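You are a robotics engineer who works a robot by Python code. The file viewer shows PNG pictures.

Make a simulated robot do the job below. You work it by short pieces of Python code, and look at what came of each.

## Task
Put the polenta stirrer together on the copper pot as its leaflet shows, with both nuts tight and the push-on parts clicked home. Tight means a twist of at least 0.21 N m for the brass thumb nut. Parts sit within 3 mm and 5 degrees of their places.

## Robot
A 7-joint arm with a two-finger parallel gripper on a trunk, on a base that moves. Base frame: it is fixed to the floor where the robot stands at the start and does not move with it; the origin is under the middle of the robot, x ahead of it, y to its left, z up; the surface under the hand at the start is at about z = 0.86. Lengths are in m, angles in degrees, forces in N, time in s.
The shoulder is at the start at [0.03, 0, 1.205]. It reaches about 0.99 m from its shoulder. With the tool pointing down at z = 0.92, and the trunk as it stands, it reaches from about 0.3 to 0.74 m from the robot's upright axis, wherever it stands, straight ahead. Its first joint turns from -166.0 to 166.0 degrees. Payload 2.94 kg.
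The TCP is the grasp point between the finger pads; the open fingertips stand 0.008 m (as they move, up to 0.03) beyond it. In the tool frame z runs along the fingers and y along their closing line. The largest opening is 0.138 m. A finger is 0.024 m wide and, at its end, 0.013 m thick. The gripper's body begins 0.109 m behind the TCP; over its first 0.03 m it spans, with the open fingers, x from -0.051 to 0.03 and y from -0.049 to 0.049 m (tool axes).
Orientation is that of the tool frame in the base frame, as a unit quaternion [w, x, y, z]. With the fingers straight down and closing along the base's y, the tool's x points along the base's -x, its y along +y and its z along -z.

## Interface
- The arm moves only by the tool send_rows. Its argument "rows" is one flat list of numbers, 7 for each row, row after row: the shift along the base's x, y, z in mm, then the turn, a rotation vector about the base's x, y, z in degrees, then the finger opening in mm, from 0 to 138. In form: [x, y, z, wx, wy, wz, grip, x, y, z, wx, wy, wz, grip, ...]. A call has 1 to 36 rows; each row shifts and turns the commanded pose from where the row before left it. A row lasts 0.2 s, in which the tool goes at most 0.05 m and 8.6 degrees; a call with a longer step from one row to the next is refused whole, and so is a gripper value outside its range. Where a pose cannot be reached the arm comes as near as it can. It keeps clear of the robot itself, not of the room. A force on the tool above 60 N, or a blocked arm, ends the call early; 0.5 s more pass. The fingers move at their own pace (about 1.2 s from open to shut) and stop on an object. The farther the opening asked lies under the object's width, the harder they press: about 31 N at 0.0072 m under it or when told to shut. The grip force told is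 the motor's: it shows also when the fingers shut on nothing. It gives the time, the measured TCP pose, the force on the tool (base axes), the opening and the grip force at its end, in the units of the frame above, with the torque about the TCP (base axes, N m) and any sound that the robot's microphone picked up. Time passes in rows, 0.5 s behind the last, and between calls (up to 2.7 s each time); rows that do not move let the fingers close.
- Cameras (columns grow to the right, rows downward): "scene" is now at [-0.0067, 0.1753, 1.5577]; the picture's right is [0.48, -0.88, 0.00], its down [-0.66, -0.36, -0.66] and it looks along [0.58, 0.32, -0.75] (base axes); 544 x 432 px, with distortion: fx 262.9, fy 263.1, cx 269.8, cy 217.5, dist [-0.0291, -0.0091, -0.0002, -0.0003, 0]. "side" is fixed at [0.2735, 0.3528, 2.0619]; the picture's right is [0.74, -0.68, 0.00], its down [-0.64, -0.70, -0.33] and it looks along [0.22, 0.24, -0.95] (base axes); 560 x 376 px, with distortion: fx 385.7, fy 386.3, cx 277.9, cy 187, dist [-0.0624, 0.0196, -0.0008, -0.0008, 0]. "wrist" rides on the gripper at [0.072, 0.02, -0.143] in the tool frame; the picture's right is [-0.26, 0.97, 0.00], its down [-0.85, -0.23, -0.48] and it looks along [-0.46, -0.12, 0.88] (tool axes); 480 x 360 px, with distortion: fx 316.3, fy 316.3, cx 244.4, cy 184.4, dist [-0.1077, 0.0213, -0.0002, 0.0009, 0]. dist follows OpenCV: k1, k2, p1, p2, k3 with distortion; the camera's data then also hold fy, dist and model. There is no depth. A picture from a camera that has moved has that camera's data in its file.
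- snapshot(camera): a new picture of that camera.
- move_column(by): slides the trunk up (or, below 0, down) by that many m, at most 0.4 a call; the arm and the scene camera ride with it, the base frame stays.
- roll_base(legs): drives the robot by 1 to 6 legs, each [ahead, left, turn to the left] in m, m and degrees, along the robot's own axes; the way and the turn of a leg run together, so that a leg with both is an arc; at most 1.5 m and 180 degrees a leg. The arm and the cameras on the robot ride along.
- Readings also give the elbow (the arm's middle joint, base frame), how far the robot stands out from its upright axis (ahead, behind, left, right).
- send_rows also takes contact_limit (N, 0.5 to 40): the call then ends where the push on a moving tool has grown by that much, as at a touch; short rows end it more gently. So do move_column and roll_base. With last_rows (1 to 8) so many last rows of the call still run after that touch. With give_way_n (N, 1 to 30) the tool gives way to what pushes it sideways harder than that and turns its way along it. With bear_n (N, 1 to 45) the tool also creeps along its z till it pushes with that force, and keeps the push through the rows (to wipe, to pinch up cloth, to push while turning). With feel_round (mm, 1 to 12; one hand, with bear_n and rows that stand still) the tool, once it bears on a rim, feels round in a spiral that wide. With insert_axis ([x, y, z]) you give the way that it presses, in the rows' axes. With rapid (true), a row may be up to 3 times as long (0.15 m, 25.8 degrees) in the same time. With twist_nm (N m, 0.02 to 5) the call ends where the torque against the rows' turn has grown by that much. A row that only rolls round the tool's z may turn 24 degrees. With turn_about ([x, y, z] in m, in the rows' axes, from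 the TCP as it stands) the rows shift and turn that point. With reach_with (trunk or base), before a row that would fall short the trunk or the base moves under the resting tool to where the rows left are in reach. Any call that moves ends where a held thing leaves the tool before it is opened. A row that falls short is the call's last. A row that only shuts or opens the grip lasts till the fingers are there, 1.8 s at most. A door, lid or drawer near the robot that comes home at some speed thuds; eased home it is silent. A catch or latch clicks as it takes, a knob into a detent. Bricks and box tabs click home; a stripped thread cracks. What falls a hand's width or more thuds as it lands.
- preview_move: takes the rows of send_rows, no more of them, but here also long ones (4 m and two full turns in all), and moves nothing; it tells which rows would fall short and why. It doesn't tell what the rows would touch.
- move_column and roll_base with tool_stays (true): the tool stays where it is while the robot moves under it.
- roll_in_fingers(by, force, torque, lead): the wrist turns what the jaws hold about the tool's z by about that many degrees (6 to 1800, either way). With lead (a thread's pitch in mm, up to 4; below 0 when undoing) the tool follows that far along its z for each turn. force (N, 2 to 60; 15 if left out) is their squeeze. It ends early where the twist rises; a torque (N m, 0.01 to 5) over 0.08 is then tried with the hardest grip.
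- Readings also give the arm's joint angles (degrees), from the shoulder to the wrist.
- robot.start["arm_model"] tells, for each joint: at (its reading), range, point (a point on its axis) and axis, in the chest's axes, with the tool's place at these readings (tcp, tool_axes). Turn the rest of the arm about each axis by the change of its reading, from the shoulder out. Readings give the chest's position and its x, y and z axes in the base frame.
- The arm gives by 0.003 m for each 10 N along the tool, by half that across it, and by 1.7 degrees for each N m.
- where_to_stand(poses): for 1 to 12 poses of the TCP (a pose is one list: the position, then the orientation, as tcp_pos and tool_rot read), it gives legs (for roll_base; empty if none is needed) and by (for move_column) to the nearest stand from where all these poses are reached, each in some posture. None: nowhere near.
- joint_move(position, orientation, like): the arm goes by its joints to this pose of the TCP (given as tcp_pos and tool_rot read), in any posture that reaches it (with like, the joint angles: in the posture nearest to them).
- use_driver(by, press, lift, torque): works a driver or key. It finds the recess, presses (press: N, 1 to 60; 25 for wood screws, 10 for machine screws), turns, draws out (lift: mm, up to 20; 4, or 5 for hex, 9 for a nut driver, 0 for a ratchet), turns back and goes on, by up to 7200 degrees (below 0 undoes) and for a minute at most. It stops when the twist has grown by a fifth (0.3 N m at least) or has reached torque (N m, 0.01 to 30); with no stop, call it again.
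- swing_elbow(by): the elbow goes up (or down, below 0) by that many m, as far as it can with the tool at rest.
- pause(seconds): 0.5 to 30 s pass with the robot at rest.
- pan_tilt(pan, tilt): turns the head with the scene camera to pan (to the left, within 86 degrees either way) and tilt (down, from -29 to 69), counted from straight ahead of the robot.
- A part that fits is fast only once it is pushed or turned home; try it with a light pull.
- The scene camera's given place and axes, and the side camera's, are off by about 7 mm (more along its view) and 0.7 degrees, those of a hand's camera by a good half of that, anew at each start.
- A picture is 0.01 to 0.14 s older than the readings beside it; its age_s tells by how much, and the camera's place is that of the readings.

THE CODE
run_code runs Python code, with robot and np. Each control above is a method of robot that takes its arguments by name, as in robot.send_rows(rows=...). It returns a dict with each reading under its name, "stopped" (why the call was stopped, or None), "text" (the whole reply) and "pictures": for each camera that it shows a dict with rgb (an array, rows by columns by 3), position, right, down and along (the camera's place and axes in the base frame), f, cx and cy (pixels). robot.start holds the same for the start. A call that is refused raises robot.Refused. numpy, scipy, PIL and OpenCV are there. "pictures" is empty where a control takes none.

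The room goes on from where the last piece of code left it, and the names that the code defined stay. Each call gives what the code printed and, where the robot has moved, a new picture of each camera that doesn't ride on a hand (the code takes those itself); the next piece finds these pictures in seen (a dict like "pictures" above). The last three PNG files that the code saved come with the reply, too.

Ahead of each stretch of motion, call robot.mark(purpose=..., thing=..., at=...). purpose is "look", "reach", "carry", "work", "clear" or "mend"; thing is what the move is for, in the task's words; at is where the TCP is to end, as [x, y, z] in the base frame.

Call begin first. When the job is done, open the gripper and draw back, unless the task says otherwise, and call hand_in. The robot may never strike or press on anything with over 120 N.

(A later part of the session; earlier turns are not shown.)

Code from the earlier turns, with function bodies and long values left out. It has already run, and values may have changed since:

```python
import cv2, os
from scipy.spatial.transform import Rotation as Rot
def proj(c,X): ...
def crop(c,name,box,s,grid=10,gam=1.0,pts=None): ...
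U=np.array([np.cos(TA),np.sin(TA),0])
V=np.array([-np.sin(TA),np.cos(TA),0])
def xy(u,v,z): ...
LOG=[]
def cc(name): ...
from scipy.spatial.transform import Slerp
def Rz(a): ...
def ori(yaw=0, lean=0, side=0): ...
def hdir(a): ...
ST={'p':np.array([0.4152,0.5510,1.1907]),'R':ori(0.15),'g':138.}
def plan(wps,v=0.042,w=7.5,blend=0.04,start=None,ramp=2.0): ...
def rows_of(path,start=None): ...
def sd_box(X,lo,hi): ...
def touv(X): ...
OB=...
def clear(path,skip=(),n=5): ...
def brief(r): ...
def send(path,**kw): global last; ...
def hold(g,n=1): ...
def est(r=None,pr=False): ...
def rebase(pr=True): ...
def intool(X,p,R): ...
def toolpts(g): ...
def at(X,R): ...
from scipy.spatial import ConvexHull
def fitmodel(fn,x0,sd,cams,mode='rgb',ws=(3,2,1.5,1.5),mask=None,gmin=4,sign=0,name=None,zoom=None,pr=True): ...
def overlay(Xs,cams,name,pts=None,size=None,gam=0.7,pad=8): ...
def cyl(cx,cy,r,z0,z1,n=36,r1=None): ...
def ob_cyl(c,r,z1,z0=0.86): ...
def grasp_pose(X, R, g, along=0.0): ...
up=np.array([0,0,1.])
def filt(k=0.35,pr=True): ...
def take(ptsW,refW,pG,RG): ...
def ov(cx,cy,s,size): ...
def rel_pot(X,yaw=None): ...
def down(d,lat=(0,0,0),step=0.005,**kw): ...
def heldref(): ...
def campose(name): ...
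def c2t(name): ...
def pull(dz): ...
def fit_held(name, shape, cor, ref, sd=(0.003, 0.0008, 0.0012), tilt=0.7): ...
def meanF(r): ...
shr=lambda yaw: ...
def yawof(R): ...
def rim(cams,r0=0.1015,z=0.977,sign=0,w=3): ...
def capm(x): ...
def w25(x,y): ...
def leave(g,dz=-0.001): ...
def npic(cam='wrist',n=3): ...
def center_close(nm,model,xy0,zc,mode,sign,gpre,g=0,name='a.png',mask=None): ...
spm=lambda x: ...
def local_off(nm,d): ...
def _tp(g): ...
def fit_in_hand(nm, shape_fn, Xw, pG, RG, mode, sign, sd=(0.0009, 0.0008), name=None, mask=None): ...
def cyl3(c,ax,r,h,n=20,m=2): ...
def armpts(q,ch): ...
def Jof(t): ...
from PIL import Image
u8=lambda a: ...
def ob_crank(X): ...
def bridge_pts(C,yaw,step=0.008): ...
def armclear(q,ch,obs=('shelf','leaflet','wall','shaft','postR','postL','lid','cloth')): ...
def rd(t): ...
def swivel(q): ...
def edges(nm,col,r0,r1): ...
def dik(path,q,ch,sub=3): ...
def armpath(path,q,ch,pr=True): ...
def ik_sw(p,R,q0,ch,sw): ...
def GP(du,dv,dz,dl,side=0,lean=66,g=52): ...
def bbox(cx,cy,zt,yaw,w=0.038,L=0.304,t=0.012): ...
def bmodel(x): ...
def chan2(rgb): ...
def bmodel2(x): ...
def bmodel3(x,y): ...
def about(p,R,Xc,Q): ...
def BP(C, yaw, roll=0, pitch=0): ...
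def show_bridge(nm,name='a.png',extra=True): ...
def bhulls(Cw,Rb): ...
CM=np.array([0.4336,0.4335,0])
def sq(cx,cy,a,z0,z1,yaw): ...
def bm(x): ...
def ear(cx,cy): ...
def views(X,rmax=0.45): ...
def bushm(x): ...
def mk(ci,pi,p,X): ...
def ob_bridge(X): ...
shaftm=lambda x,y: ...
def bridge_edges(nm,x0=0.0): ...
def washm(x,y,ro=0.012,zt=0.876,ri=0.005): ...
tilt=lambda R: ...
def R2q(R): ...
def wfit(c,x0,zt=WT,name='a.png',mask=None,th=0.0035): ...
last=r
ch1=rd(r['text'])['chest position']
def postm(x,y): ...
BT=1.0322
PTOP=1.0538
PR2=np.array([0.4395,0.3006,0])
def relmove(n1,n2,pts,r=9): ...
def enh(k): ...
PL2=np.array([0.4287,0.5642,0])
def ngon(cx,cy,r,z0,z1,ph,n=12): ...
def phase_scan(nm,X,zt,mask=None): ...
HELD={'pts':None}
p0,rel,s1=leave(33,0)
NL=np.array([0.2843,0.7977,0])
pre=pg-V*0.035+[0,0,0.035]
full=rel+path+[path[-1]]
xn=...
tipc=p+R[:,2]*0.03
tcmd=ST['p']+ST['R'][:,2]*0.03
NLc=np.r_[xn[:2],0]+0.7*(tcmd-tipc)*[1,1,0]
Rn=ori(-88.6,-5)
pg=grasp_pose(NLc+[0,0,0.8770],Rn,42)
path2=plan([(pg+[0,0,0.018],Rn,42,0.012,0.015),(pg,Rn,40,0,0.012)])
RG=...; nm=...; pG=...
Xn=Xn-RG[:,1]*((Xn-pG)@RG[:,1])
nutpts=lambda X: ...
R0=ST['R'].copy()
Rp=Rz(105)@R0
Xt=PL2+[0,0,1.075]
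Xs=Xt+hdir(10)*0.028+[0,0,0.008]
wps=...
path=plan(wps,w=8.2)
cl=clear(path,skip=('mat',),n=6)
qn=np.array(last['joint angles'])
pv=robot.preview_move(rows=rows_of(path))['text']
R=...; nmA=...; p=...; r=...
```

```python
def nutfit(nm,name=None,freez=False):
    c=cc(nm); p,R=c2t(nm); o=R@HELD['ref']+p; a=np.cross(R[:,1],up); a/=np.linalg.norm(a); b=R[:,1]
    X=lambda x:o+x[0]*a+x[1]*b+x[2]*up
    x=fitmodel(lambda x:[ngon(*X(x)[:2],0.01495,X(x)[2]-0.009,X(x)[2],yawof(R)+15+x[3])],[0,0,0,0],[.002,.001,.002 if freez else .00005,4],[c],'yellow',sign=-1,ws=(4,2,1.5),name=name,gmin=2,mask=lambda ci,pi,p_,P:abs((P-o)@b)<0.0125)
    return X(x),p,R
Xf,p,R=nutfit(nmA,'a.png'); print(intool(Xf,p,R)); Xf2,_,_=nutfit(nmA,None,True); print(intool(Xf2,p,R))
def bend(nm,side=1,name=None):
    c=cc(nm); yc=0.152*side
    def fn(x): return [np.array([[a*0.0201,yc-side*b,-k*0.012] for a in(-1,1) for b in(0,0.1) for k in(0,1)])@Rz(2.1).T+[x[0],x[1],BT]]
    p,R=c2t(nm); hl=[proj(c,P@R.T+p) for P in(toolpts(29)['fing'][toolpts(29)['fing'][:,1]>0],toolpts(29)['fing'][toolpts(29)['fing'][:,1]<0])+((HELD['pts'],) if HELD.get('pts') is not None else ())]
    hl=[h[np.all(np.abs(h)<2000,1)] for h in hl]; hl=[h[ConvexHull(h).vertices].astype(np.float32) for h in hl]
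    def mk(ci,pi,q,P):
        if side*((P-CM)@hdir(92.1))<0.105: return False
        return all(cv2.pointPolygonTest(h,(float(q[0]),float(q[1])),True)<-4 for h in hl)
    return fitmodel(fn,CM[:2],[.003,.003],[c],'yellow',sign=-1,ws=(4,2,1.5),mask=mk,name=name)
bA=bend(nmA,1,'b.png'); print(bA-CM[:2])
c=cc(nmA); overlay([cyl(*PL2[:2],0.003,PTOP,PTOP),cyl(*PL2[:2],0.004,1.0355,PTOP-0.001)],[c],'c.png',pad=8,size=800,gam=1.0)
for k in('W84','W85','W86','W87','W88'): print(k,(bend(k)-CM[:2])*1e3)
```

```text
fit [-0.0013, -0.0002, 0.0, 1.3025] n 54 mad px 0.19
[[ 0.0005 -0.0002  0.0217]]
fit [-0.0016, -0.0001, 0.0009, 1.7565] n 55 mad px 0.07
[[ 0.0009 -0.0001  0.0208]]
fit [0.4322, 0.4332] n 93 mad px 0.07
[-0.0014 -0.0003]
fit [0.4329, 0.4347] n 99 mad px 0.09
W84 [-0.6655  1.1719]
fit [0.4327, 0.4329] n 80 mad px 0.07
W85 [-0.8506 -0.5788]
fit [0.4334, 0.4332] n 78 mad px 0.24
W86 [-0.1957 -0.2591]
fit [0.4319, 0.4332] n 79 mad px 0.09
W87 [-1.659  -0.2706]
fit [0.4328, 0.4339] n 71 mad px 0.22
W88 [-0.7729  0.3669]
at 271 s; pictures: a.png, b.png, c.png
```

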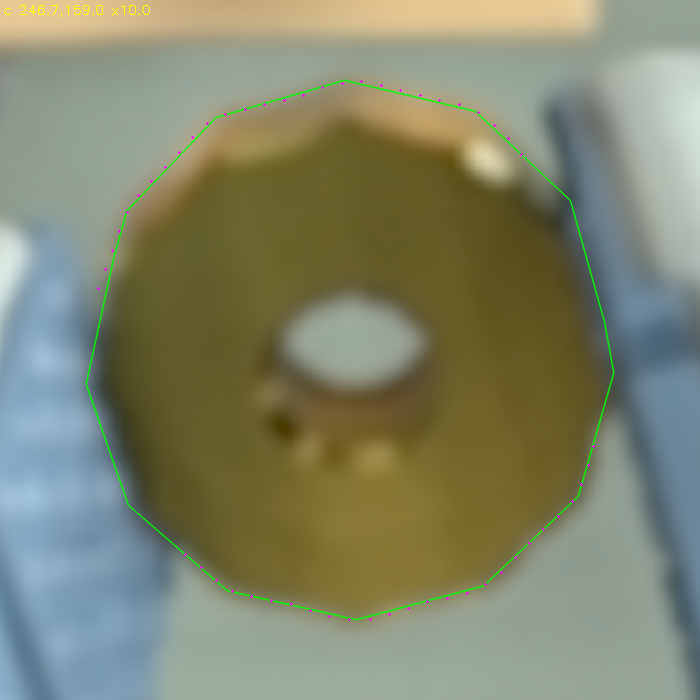

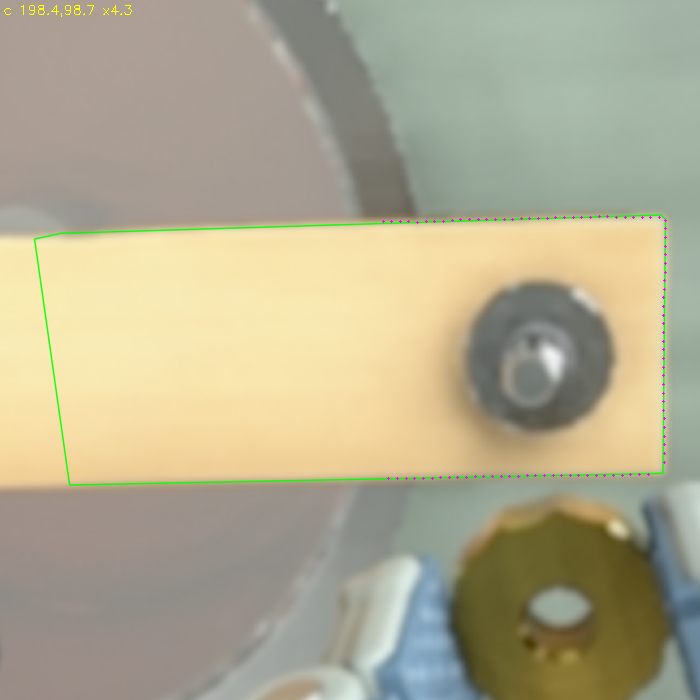

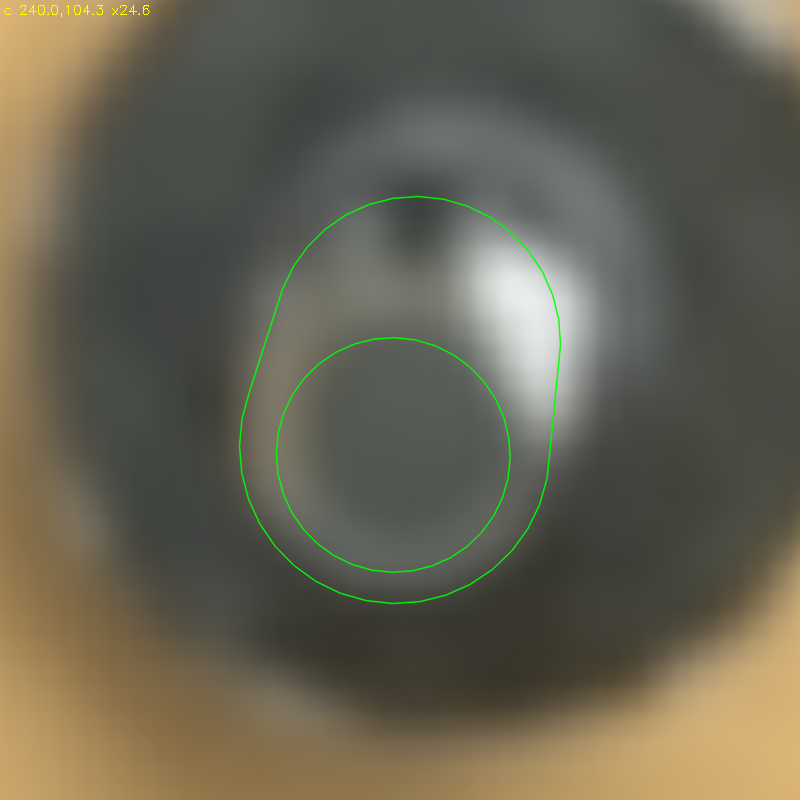

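```python
HELD['ref']=np.array([0.0006,-0.0002,0.0214]); POFF={1:PL2[:2]+[0.0009,0.0006]-CM[:2]}
p,R=c2t(nmA); Xh=R@HELD['ref']+p; tgt=bA+POFF[1]; p_,R_=est(); za=(R_@HELD['ref']+p_)[2]
d=np.r_[tgt-Xh[:2],1.0715-za]; print(d)
path=plan([(ST['p']+d*[0.9,0.9,0.4],ST['R'],0,0.005),(ST['p']+d,ST['R'],0)],v=0.015)
r=send(path+[path[-1]]); filt(0.3); nm,c=npic(n=5); p,R=c2t(nm); Xh=R@HELD['ref']+p
b=bend(nm,1,'b.png'); tgt=b+POFF[1]; print(nm,'post minus nut',(tgt-Xh[:2])*1e3,Xh[2])
overlay([cyl(*Xh[:2],0.0047,Xh[2],Xh[2]),cyl(*Xh[:2],0.0045,Xh[2]-0.0143,Xh[2]-0.0143),cyl(*tgt,0.003,PTOP,PTOP)],[c],'a.png',pad=10,size=800)
```

```text
[-0.0262 -0.0051 -0.0128]
t 272.3 tcp [0.4311, 0.565, 1.0908] err [ 0.1  0.3 -1.2] [-0.04  0.22 -0.02] F [-0.3, -0.3, 0.5] M [0.0, 0.02, 0.0] w 0.0288 30.9 J [-20.8, 17.9, -1.9, 107.6, 1.1, 59.7, 1.6] stop None
    ["joints allow a turn about the tool's z of: [220.0, -230.0]"]
  est [0.4311 0.5647 1.0909] vs cmd [ 0.   0.  -1.1] [-0.02  0.22 -0.08] cam-tcp [-0.1 -0.7  0.2]
fit [0.433, 0.4322] n 40 mad px 0.07
W92 post minus nut [0.4112 0.0878] 1.0697744529871083
at 272 s; pictures: scene, side, b.png, a.png
```

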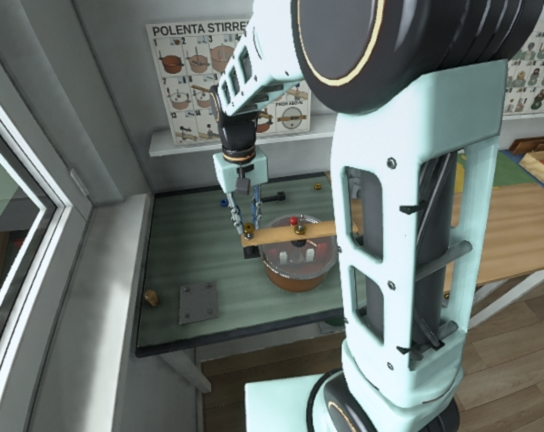

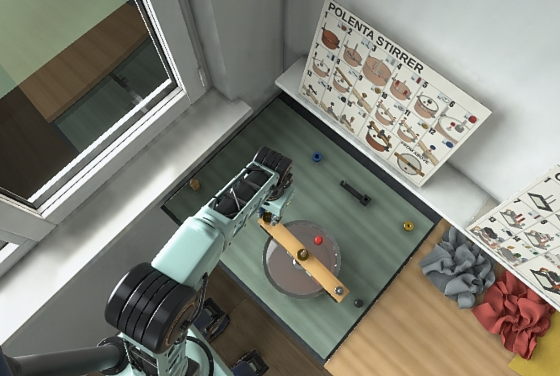

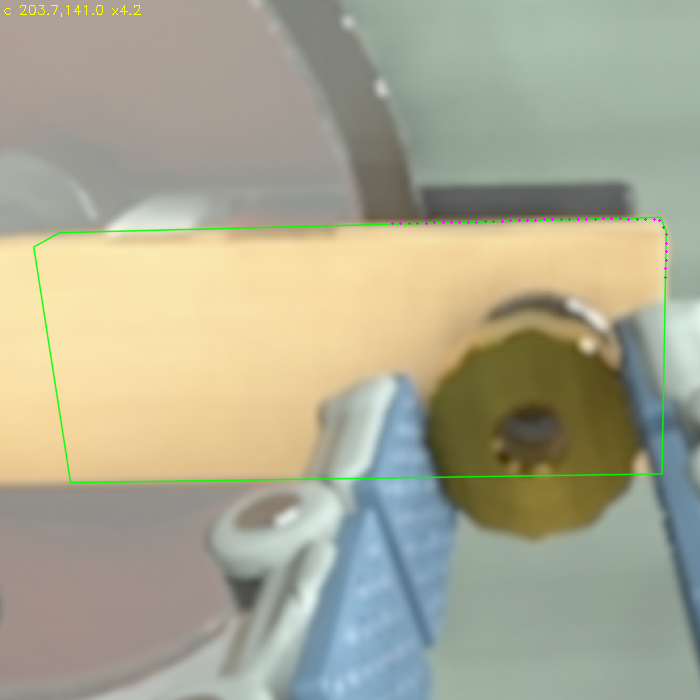

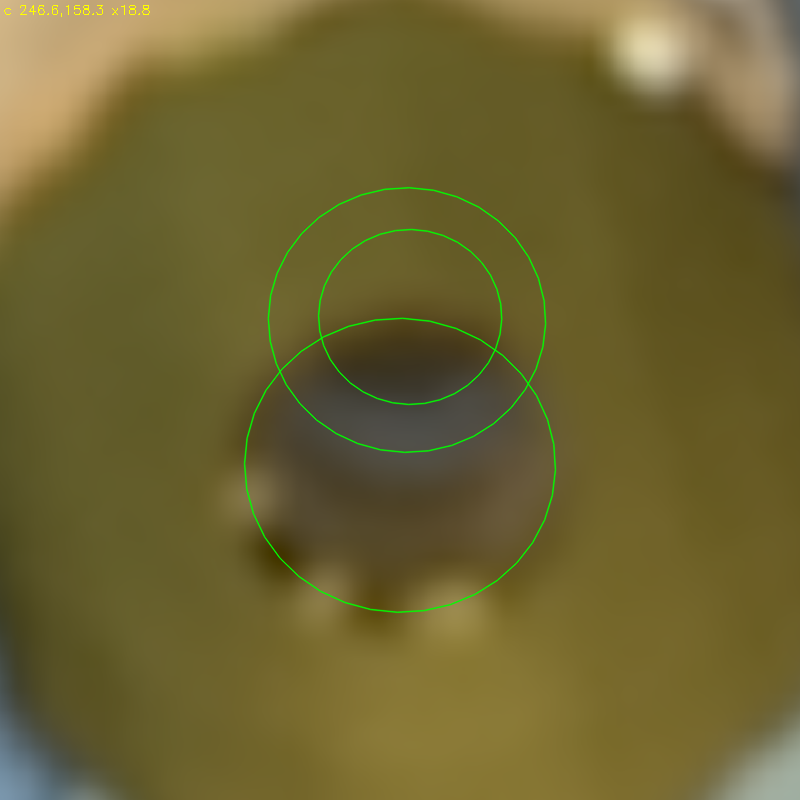

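```python
r=down(0.024,lat=[0.0001,0.0001,0],step=0.0015,contact_limit=5)
p_,R_=filt(0.3); nm,c=npic(n=5); p,R=c2t(nm); Xh=R@HELD['ref']+p
b=bend(nm,1); tgt=b+POFF[1]; print(nm,'post minus nut',(tgt-Xh[:2])*1e3,Xh[2],(R_@HELD['ref']+p_)[2])
overlay([ngon(*Xh[:2],0.01495,Xh[2]-0.009,Xh[2],yawof(R)+16.5),cyl(*Xh[:2],0.0047,Xh[2],Xh[2]),cyl(*tgt,0.003,PTOP,PTOP)],[c],'a.png',pad=6,size=900)
```

```text
t 275.2 tcp [0.4316, 0.5666, 1.0778] err [ 0.5  1.8 10.1] [ 0.08  0.05 -0.34] F [0.8, 0.3, 0.0] M [0.01, 0.01, -0.13] w 0.0285 30.8 J [-20.7, 19.1, -1.9, 108.4, 1.1, 57.6, 1.9] stop stopped in row 12: the force on the tool changed by as much as was asked; the commanded pose now lies on the row's line, as far along as the tool got
    ["joints allow a turn about the tool's z of: [220.0, -230.0]", "stopped in row 12: the force on the tool changed by as much as was asked; the commanded pose now lies on the row's line, as far along as the tool got"]
  est [0.4312 0.5658 1.078 ] vs cmd [-0.4 -0.8  0.2] [-0.06  0.02  0.03] cam-tcp [-0.7 -1.6  0.3]
fit [0.4328, 0.4327] n 41 mad px 0.08
W93 post minus nut [ 0.3554 -0.0429] 1.0568552200878116 1.056703043172874
at 275 s; pictures: scene, side, a.png
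```

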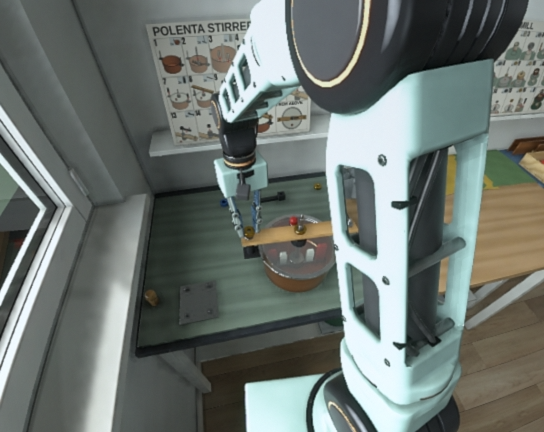

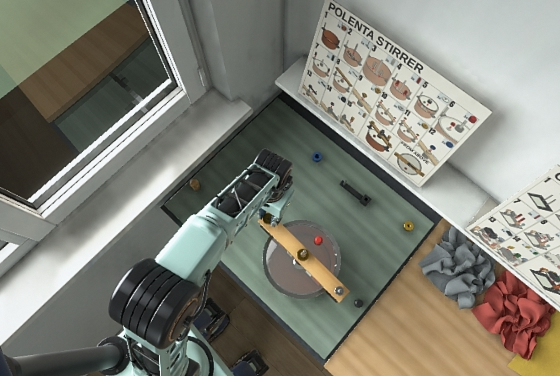

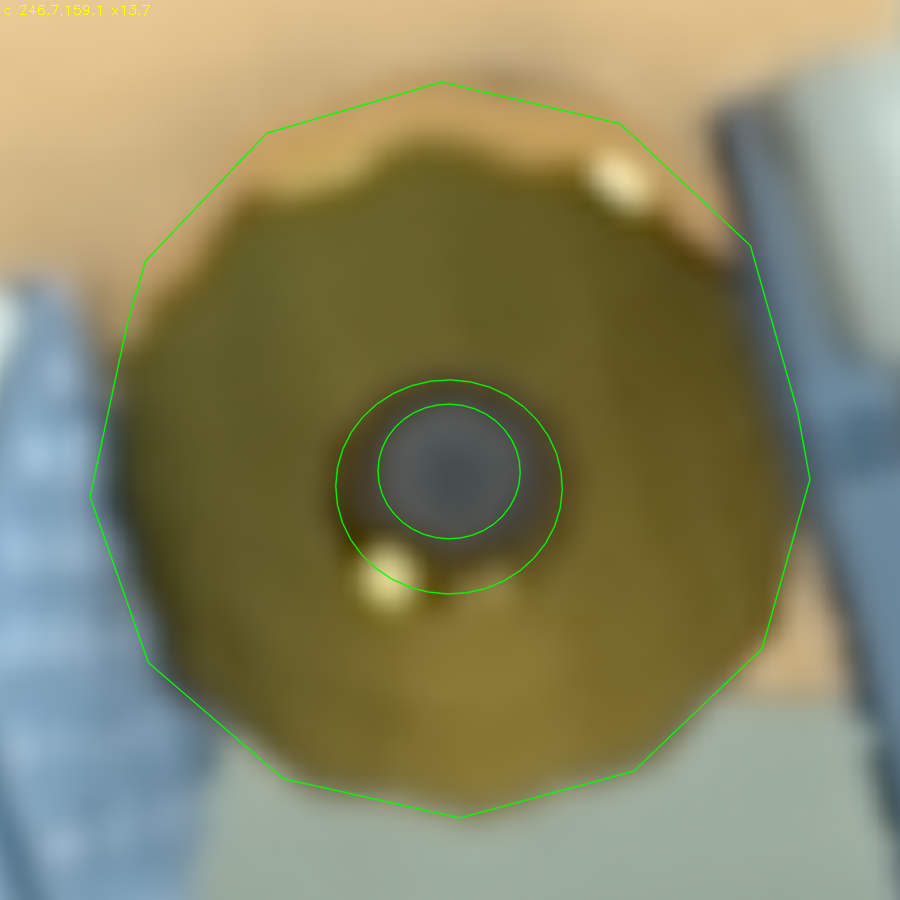

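```python
ST['g']=0; Xc=ST['p']+ST['R']@HELD['ref']; yw=yawof(ST['R']); Rv=ori(yw,0); pv_=Xc-Rv@[0,0,0.0212]
robot.mark(purpose='work',thing='left brass thumb nut',at=list(pv_-[0,0,0.007]))
Rh=Slerp([0,1],Rot.from_matrix([ST['R'],Rv]))(0.5).as_matrix()
r=send([(ST['p'].copy(),ST['R'],36),((ST['p']+pv_)/2,Rh,36),(pv_,Rv,36),(pv_,Rv,36)])
filt(0.3); nm0,c=npic(n=5); p,R=c2t(nm0); b=bend(nm0,1); tgt=b+POFF[1]; print(nm0,'post minus tool axis',(tgt-(p+R[:,2]*0.025)[:2])*1e3,'tilt',np.degrees(R[:2,2]))
def nut_top(nm,axis_xy,z0,name=None):
    c=cc(nm); p,R=c2t(nm); best=None
    for ph in(0,10,20):
        im=lambda x:[ngon(axis_xy[0]+x[2],axis_xy[1]+x[3],0.01495,x[0],x[0],x[1])[:12]]
        x=fitmodel(im,[z0,ph,0,0],[.004,8,.0002,.0002],[c],'gray',sign=1,ws=(4,2,1.5),pr=False,gmin=3,mask=lambda ci,pi,p_,P:abs((P-np.r_[axis_xy,z0])@R[:,1])<0.0125)
        best=x if best is None else best
    overlay(im(x)+[cyl(*axis_xy,0.003,PTOP,PTOP)],[c],name or 'a.png',pad=6,size=800); return x
print(nut_top(nm0,tgt,1.0567))
```

```text
t 276.6 tcp [0.4284, 0.5626, 1.0779] err [-0.7 -2.9  0.1] [-0.11 -0.02  0.44] F [-0.2, -0.1, 0.3] M [-0.02, 0.04, -0.02] w 0.0364 0.0 J [-21.0, 15.2, -1.9, 113.9, 0.5, 51.0, 2.0] stop None
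    ["joints allow a turn about the tool's z of: [180.0, -230.0]"]
  est [0.4285 0.5628 1.0776] vs cmd [-0.6 -2.7 -0.2] [-0.1   0.    0.39] cam-tcp [ 0.2  0.4 -0.6]
fit [0.4328, 0.4329] n 43 mad px 0.06
W94 post minus tool axis [0.2398 1.2311] tilt [-0.0211 -0.0857]
[ 1.0562 14.3092 -0.0002  0.    ]
at 277 s; pictures: scene, side, a.png
```

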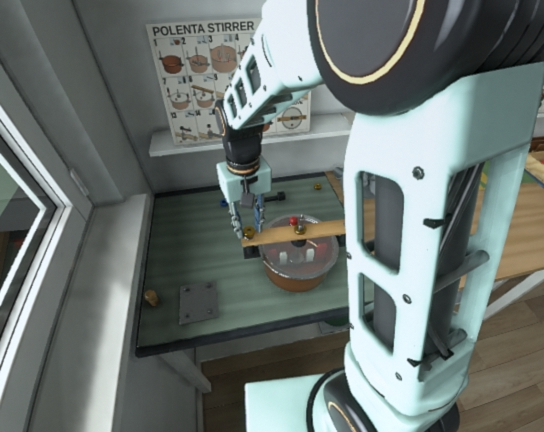

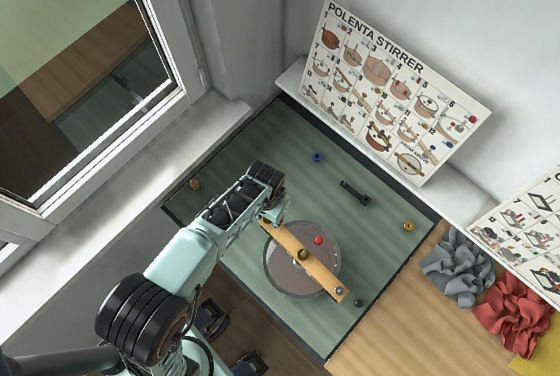

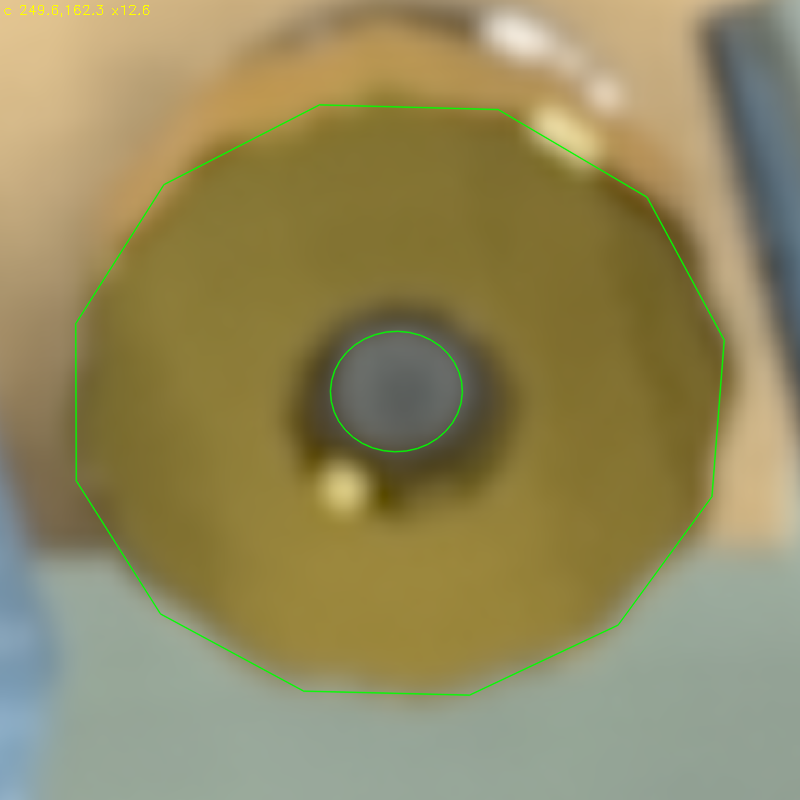

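```python
r=send([(ST['p']+[0.0002,0.0011,0],ST['R'],36)])
def roll(by,lead,torque=0.32,force=15):
    global last
    r=robot.roll_in_fingers(by=by,force=force,torque=torque,lead=lead); last=r; LOG.append(r['text']); ST['g']=r['grip_width']*1e3; brief(r); rebase(False); return r
r=roll(360,1.5)
nm1,c=npic(n=5); p,R=c2t(nm1); print(nm1,'yaw',yawof(R)); b=bend(nm1,1); tgt=b+POFF[1]; print('post minus tool axis',(tgt-(p+R[:,2]*0.025)[:2])*1e3,'tip z',p[2]-0.03)
print(nut_top(nm1,tgt,1.055))
```

```text
t 277.2 tcp [0.4286, 0.564, 1.0769] err [-0.5 -1.8 -0.8] [-0.1   0.1   0.32] F [-1.1, 0.3, -1.1] M [-0.01, 0.01, -0.02] w 0.0364 0.1 J [-21.1, 15.5, -1.9, 113.6, 0.5, 51.0, 2.2] stop None
    ["joints allow a turn about the tool's z of: [180.0, -230.0]"]
t 302.4 tcp [0.4282, 0.5656, 1.0761] err [-0.9 -0.2 -1.6] [-0.29 -0.16 -0.25] F [0.3, -1.0, 0.3] M [-0.04, -0.03, 0.0] w 0.0432 0.0 J [-17.9, 15.4, 2.1, 114.0, -1.3, 50.5, 4.4] stop None
    ['mean force: [-0.04, -0.16, 0.02]', 'fingers rolled: 360.0', 'strokes: 4']
W95 yaw 15.863054738338755
fit [0.4338, 0.4334] n 43 mad px 0.06
post minus tool axis [ 0.9251 -0.0966] tip z 1.0469880669013063
[ 1.0573 13.5029 -0.001  -0.    ]
at 302 s; pictures: scene, side, a.png
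```

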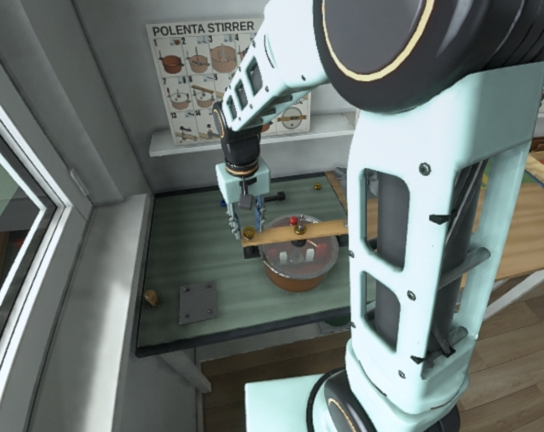

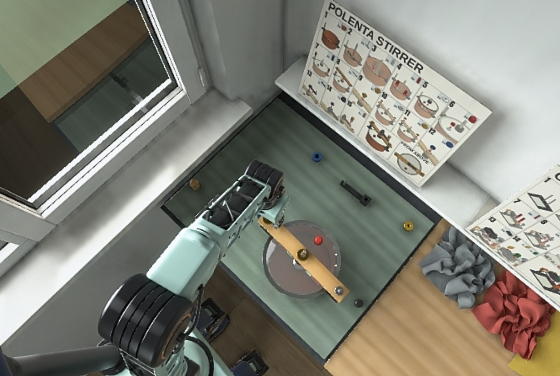

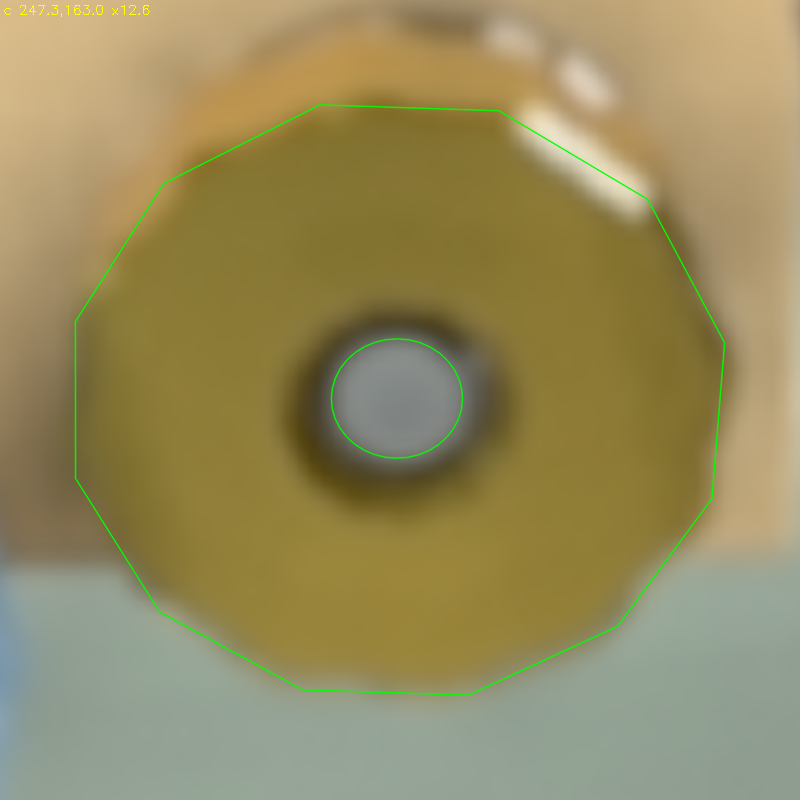

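```python
import time
t0=time.time()
r=send([(ST['p']+[0.0007,-0.0001,0.0003],ST['R'],ST['g'])])
r=roll(1440,1.25); print('wall',time.time()-t0)
nm2,c=npic(n=5); p,R=c2t(nm2); print(nm2,'yaw',yawof(R)); b=bend(nm2,1); tgt=b+POFF[1]; print('post minus tool axis',(tgt-(p+R[:,2]*0.025)[:2])*1e3,'tip z',p[2]-0.03)
print(nut_top(nm2,tgt,1.051))
```

```text
t 303.1 tcp [0.4285, 0.5652, 1.0755] err [-0.6  0.  -1.3] [0.02 0.03 0.  ] F [1.1, -0.7, 0.4] M [-0.04, 0.03, -0.01] w 0.0432 0.1 J [-17.8, 15.5, 2.1, 113.8, -1.3, 50.6, 4.3] stop None
    ["joints allow a turn about the tool's z of: [180.0, -230.0]"]
t 375.0 tcp [0.4298, 0.5648, 1.0713] err [ 0.7 -0.4 -5.5] [-0.33 -0.09 14.51] F [0.6, 0.1, -0.2] M [0.0, -0.03, -0.01] w 0.0422 0.0 J [-11.9, 15.9, 9.2, 114.4, -4.3, 49.7, -7.1] stop the twist at the wrist rose to the torque asked for
    ['mean force: [0.09, 0.07, 0.13]', 'fingers rolled: 1103.0', 'strokes: 9', 'stopped: the twist at the wrist rose to the torque asked for']
wall 159.2411036491394
W96 yaw 30.209971661295423
fit [0.4331, 0.4318] n 41 mad px 0.13
post minus tool axis [ 0.3659 -0.2838] tip z 1.0419958631772752
[ 1.0515 17.1173 -0.      0.0001]
at 375 s; pictures: scene, side, a.png
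```

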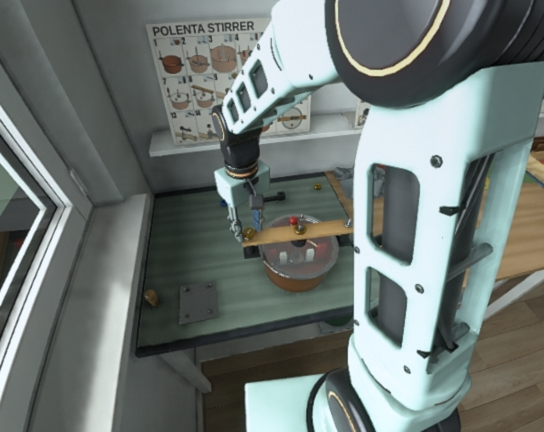

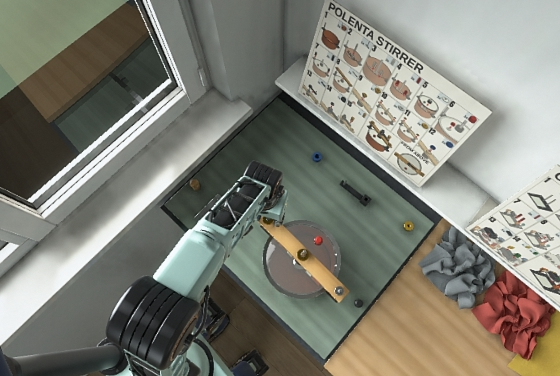

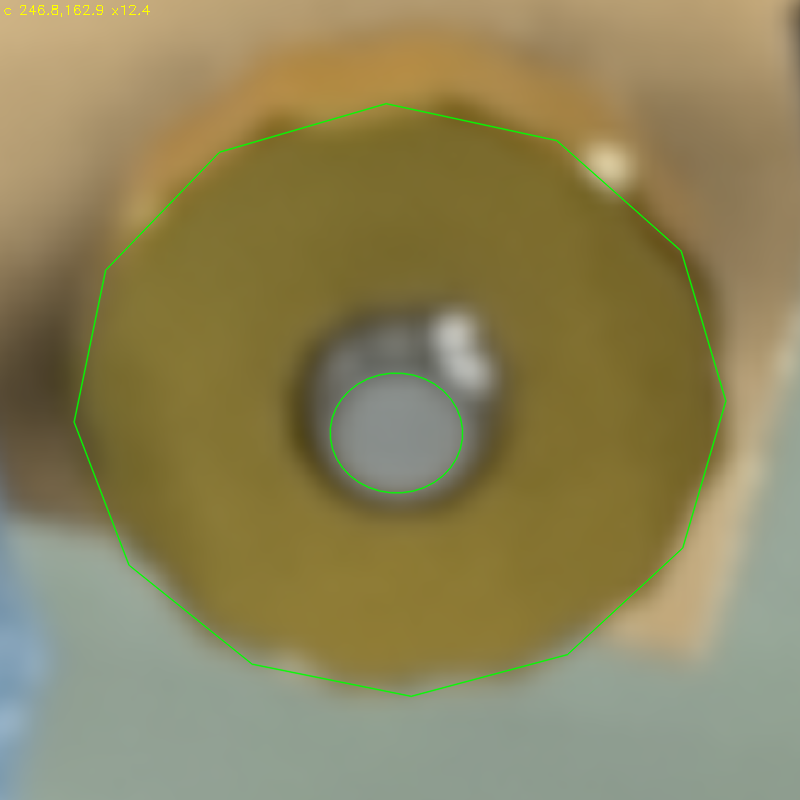

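```python
OB['nutLs']=ob_cyl(PL2,0.0152,1.052,1.036); HELD={'pts':None}
p0=ST['p'].copy(); NR=np.array([0.7636,0.2848,0]); Rn=ori(17.5,18); pg=grasp_pose(NR+[0,0,0.8773]+hdir(17.5)*0.001,Rn,42); print(clear([(pg,Rn,42)]))
wps=[(p0+[0,0,0.032],ST['R'],42,0.015,0.03),(p0+[0.12,-0.07,0.035],ori(26,5),42,0.06),(pg-U*0.075+[0,0.01,0.06],Rn,42,0.04),(pg-hdir(17.5)*0.032+[0,0,0.012],Rn,42,0.015,0.025),(pg-hdir(17.5)*0.008+[0,0,0.004],Rn,42,0,0.015)]
path=plan(wps); cl=clear(path,skip=('nutLs','mat','nutR','bridge'),n=6); print(len(path),cl,clear(path,n=4)); qn=np.array(last['joint angles']); armpath(path,qn,ch1)
full=path+[path[-1]]; pv=robot.preview_move(rows=rows_of(full+[(pg,Rn,42)]))['text']; print(pv[:300])
if cl[0][1]>6 and 'every row is in reach' in pv:
    robot.mark(purpose='clear',thing='left brass thumb nut',at=list(p0+[0,0,0.032])); r=send(full[:3])
    if not r['stopped']:
        robot.mark(purpose='reach',thing='right brass thumb nut',at=list(pg)); r=send(full[3:])
        filt(0.3); nm,c=npic(); print(nm); p,R=c2t(nm)
        xn=fitmodel(lambda x:[ngon(x[0],x[1],0.01495,0.8773,0.8863,x[2])],[*NR[:2],2.5],[.003,.003,4],[c],'yellow',sign=-1,ws=(4,2,1.5),name='a.png')
        print((np.r_[xn[:2],0.8773]-(p+R[:,2]*0.03))*1e3)
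```

```text
[('mat', 1.6, 'fing', 0), ('nutR', 4.7, 'fing', 0), ('shelf', 14.1, 'body', 0), ('leaflet', 33.7, 'wrist', 0), ('cloth', 36.3, 'fing', 0)]
18 [('shelf', 9.0, 'body', 16), ('washL', 15.4, 'fing', 0), ('postL', 15.6, 'fing', 0), ('spL2', 31.1, 'fing', 0), ('cloth', 31.6, 'fing', 15), ('leaflet', 39.9, 'wrist', 17)] [('nutR', 4.8, 'fing', 17), ('nutLs', 5.5, 'fing', 0), ('mat', 5.6, 'fing', 17), ('shelf', 9.0, 'body', 16)]
  arm [(('wjoint', 'shelf'), 51.4, 17), (('wjoint', 'leaflet'), 59.0, 17), (('fore', 'shelf'), 114.4, 17), (('fore', 'leaflet'), 116.6, 17)] maxerr 0.0 q [ 18.  66.   6.  55.   7.  44. -38.] sw -5
every row is in reach
t 376.1 tcp [0.4642, 0.5433, 1.105] err [-0.4 -0.3  0.5] [0.04 0.15 0.3 ] F [-1.4, 0.3, -0.7] M [-0.03, -0.02, 0.01] w 0.0422 0.1 J [-8.6, 16.2, 8.0, 107.7, -2.8, 54.8, -11.8] stop None
    ["joints allow a turn about the tool's z of: [240.0, -210.0]"]
t 379.4 tcp [0.7449, 0.2815, 0.9095] err [-3.2  1.6 -0.3] [-0.15  0.04  0.3 ] F [-0.1, -0.4, 1.1] M [0.01, 0.0, 0.02] w 0.0422 0.0 J [17.4, 65.8, 6.2, 55.9, 5.9, 43.4, -37.6] stop None
    ["joints allow a turn about the tool's z of: [230.0, -160.0]"]
  est [0.7457 0.2813 0.9093] vs cmd [-2.4  1.4 -0.5] [-0.17  0.05  0.24] cam-tcp [ 1.6 -0.4 -0.4]
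W97
fit [0.7624, 0.2841, 2.6254] n 77 mad px 0.06
[ 7.0961  0.3964 -3.2491]
at 379 s; pictures: scene, side, a.png
```

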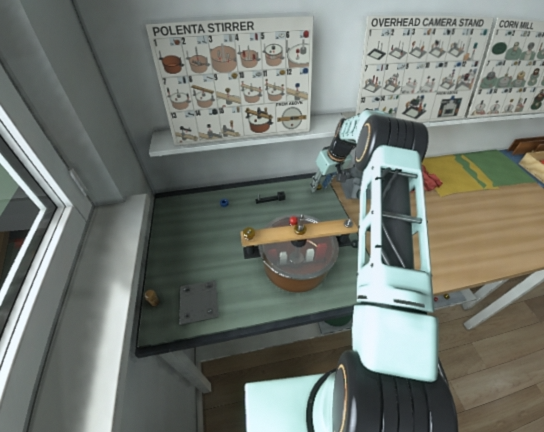

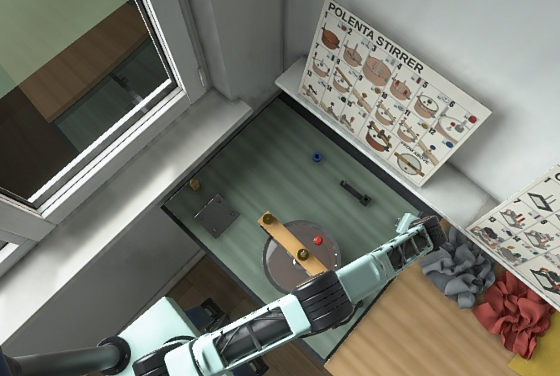

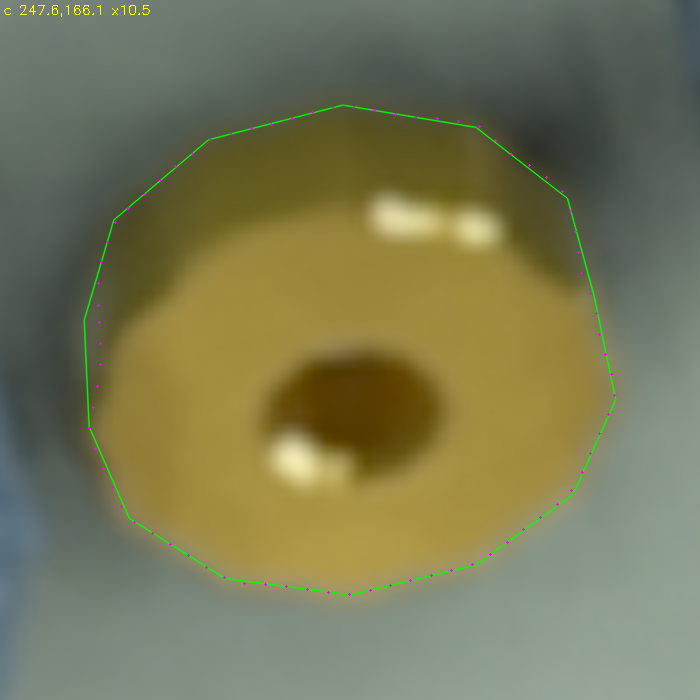

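```python
d=np.r_[xn[:2],0.8773]+hdir(17.5)*0.001-(p+R[:,2]*0.03)
path=plan([(ST['p']+d,ST['R'],38)],v=0.004); print(clear(path,n=3))
r=send(path+[path[-1]],contact_limit=5)
if not r['stopped']:
    filt(0.3); nm,c=npic()
    nutm=lambda x:[ngon(x[0],x[1],0.01495,0.8773,0.8863,xn[2])]
    xx=fitmodel(nutm,xn[:2],[.003,.003],[c],'yellow',sign=-1,ws=(4,2,1.5)); p,R=c2t(nm); off=intool(np.r_[xx,0.8863],p,R)[0]; print(off*1e3,(p+R[:,2]*0.03)[2])
    q=ST['p']+R[:,1]*off[1]*0.8
    r=send([(q,ST['R'],34),(q,ST['R'],0)]); pG,RG=filt(0.3); nmG,c=npic(n=5); p,R=c2t(nmG)
    o=R@(off*[1,0,1])+p
    xx=fitmodel(nutm,o[:2],[.003,.003],[c],'yellow',sign=-1,ws=(4,2,1.5),name='a.png',mask=lambda ci,pi,p_,P:abs((P-o)@R[:,1])<0.0125); off2=intool(np.r_[xx,0.8863],p,R)[0]; print(nmG,off2*1e3,(p+R[:,2]*0.03)[2],(pG+RG[:,2]*0.03)[2],(ST['p']+ST['R'][:,2]*0.03)[2])
```

```text
[('nutR', 1.6, 'fing', 4), ('mat', 2.2, 'fing', 4), ('shelf', 10.5, 'body', 0)]
t 380.7 tcp [0.7542, 0.2821, 0.9048] err [-1.2  1.1 -1.6] [-0.1   0.03  0.23] F [-0.6, 0.1, -0.6] M [0.02, 0.02, -0.03] w 0.0378 0.0 J [17.0, 68.0, 6.0, 52.2, 5.8, 45.0, -37.3] stop None
    ["joints allow a turn about the tool's z of: [230.0, -150.0]"]
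  est [0.7548 0.2819 0.9047] vs cmd [-0.6  0.9 -1.7] [-0.12  0.04  0.18] cam-tcp [ 1.3 -0.4 -0.2]
fit [0.7626, 0.2847] n 81 mad px 0.06
[-1.7777  0.8652 19.7671] 0.8760179551369851
t 381.6 tcp [0.7561, 0.2829, 0.9066] err [1.1 1.  0.7] [-0.05  0.02  0.06] F [-0.4, -0.2, -0.9] M [-0.02, 0.01, 0.0] w 0.0299 30.6 J [16.9, 67.9, 6.0, 52.0, 5.8, 45.1, -37.1] stop None
    ["joints allow a turn about the tool's z of: [230.0, -150.0]"]
  est [0.7561 0.2826 0.9065] vs cmd [1.1 0.7 0.6] [-0.05 -0.01  0.06] cam-tcp [-0.  -0.5 -0.2]
fit [0.7631, 0.2844] n 49 mad px 0.03
W99 [-0.7199 -0.0932 21.3819] 0.8778796621669048 0.8779432127291239 0.8775382937033804
at 382 s; pictures: scene, side, a.png
```

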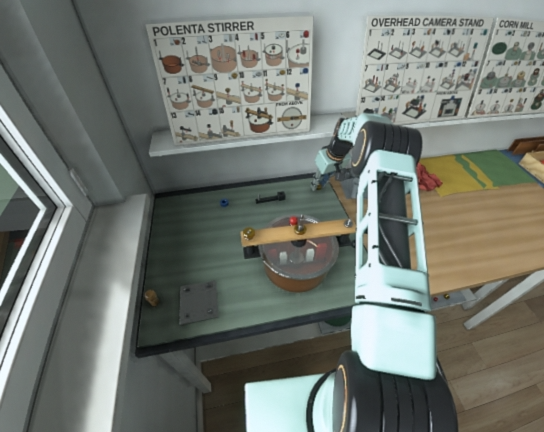

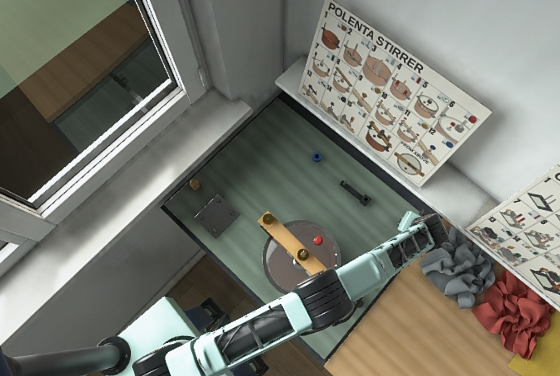

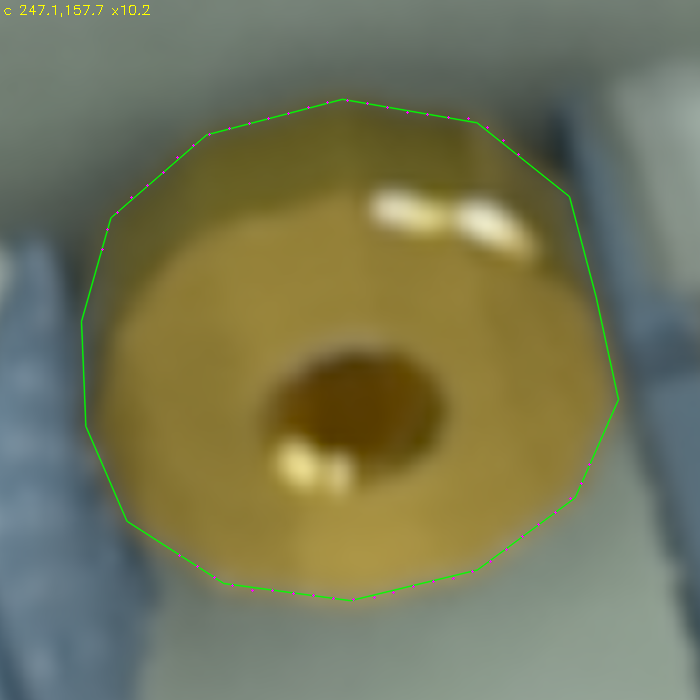

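```python
Xn=np.r_[xx,0.8863]; take(nutpts(Xn),Xn,p,R); HELD['ref']=np.array([-0.0011,-0.0001,0.0208]); del OB['nutR']
R0=ST['R'].copy(); Rp=Rz(55)@R0; Xt=PR2+[0,0,1.073]
wps=[(ST['p']-U*0.004+[0,0,0.006],R0,0,0.004,0.012),(ST['p']-U*0.055+[0,0,0.022],R0,0,0.03,0.03),(at([0.60,0.29,1.02],Rz(22)@R0),Rz(22)@R0,0,0.06),(at(Xt+[0.035,0,0.016],Rp),Rp,0,0.02),(at(Xt,Rp),Rp,0,0,0.02)]
path=plan(wps); cl=clear(path,skip=('mat','postR'),n=6); print(len(path),cl,clear(path,n=2)); qn=np.array(last['joint angles']); armpath(path,qn,ch1); print(min(q[1] for q,_ in dik(path,qn,ch1)))
pv=robot.preview_move(rows=rows_of(path))['text']; print(pv[:300])
if cl[0][1]>6 and 'every row is in reach' in pv:
    robot.mark(purpose='carry',thing='right brass thumb nut',at=list(at(PR2+[0,0,1.0567],Rp)))
    r=send(path+[path[-1]]); p_,R_=filt(0.3); nmA,c=npic(n=5); p,R=c2t(nmA); Xh=R@HELD['ref']+p; print(nmA,Xh-PR2,R_@HELD['ref']+p_-PR2,ST['R']@HELD['ref']+ST['p']-PR2)
    overlay([ngon(*Xh[:2],0.01495,Xh[2]-0.009,Xh[2],yawof(R)+15),cyl(*Xh[:2],0.0047,Xh[2],Xh[2]),cyl(*PR2[:2],0.003,PTOP,PTOP),cyl(*PR2[:2],0.004,1.0355,PTOP-0.001),cyl(*PR2[:2],0.012,BT,1.0355)],[c],'a.png',pad=25,size=1000)
    print((bend(nmA,-1,'b.png')-CM[:2])*1e3)
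    for k in('W76','W77','W78','W79'): print(k,(bend(k,-1)-CM[:2])*1e3)
```

```text
16 [('shelf', 5.9, 'body', 1), ('washR', 22.0, 'held', 15), ('bridge', 25.3, 'held', 15), ('leaflet', 36.0, 'wrist', 0), ('spR2', 39.0, 'held', 15), ('cloth', 56.6, 'fing', 0)] [('mat', 2.0, 'held', 0), ('postR', 4.5, 'held', 15)]
  arm [(('wjoint', 'shelf'), 46.0, 0), (('wjoint', 'leaflet'), 53.0, 0), (('fore', 'shelf'), 108.6, 0), (('fore', 'leaflet'), 111.4, 0)] maxerr 0.0 q [  55.   19.   30.  110.   10.   56. -104.] sw -10
19.337340808583512
every row is in reach
at 382 s; pictures: scene, side
```

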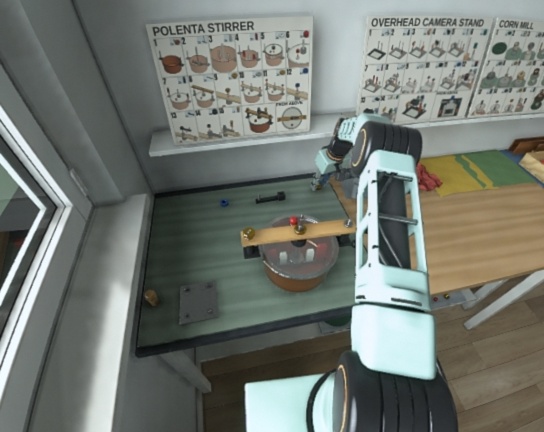

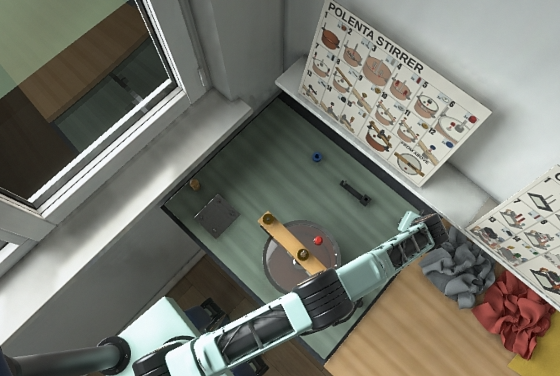

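```python
wps[0]=(ST['p']-U*0.005+[0,0,0.004],R0,0,0.004,0.012); wps[1]=(ST['p']-U*0.055+[0,0,0.013],R0,0,0.025,0.03)
path=plan(wps); cl=clear(path,skip=('mat','postR'),n=3); print(len(path),cl)
pv=robot.preview_move(rows=rows_of(path))['text']; print(pv[:300])
if cl[0][1]>6 and 'every row is in reach' in pv:
    robot.mark(purpose='carry',thing='right brass thumb nut',at=list(at(PR2+[0,0,1.0567],Rp)))
    r=send(path+[path[-1]]); p_,R_=filt(0.3); nmA,c=npic(n=5); p,R=c2t(nmA); Xh=R@HELD['ref']+p; print(nmA,Xh-PR2,R_@HELD['ref']+p_-PR2,ST['R']@HELD['ref']+ST['p']-PR2)
    overlay([ngon(*Xh[:2],0.01495,Xh[2]-0.009,Xh[2],yawof(R)+15),cyl(*Xh[:2],0.0047,Xh[2],Xh[2]),cyl(*PR2[:2],0.003,PTOP,PTOP),cyl(*PR2[:2],0.004,1.0355,PTOP-0.001),cyl(*PR2[:2],0.012,BT,1.0355)],[c],'a.png',pad=25,size=1000)
    print((bend(nmA,-1,'b.png')-CM[:2])*1e3)
    for k in('W76','W77','W78','W79'): print(k,(bend(k,-1)-CM[:2])*1e3)
```

```text
16 [('shelf', 8.8, 'body', 1), ('washR', 22.0, 'held', 15), ('bridge', 25.3, 'held', 15)]
every row is in reach
t 385.1 tcp [0.4385, 0.293, 1.0926] err [ 1.3 -0.5  0.2] [ 0.23 -0.21 -0.31] F [-1.1, 0.4, -0.7] M [0.0, 0.0, -0.01] w 0.0299 30.9 J [54.9, 19.6, 30.8, 110.5, 9.8, 55.4, -103.9] stop None
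    ["joints allow a turn about the tool's z of: [290.0, -130.0]"]
  est [0.4385 0.2933 1.0933] vs cmd [ 1.4 -0.2  0.8] [ 0.17 -0.13 -0.3 ] cam-tcp [0.  0.7 1.4]
W100 [0.0013 0.     1.0744] [ 0.0014 -0.0001  1.0739] [ 0.0004 -0.      1.0733]
fit [0.4336, 0.4338] n 76 mad px 0.06
[0.0305 0.3163]
fit [0.4326, 0.4325] n 53 mad px 0.06
W76 [-1.0224 -1.0058]
fit [0.4324, 0.4318] n 51 mad px 0.07
W77 [-1.174  -1.6554]
fit [0.4328, 0.4318] n 50 mad px 0.07
W78 [-0.8207 -1.6566]
fit [0.4334, 0.4322] n 55 mad px 0.24
W79 [-0.2086 -1.3252]
at 385 s; pictures: scene, side, a.png, b.png
```

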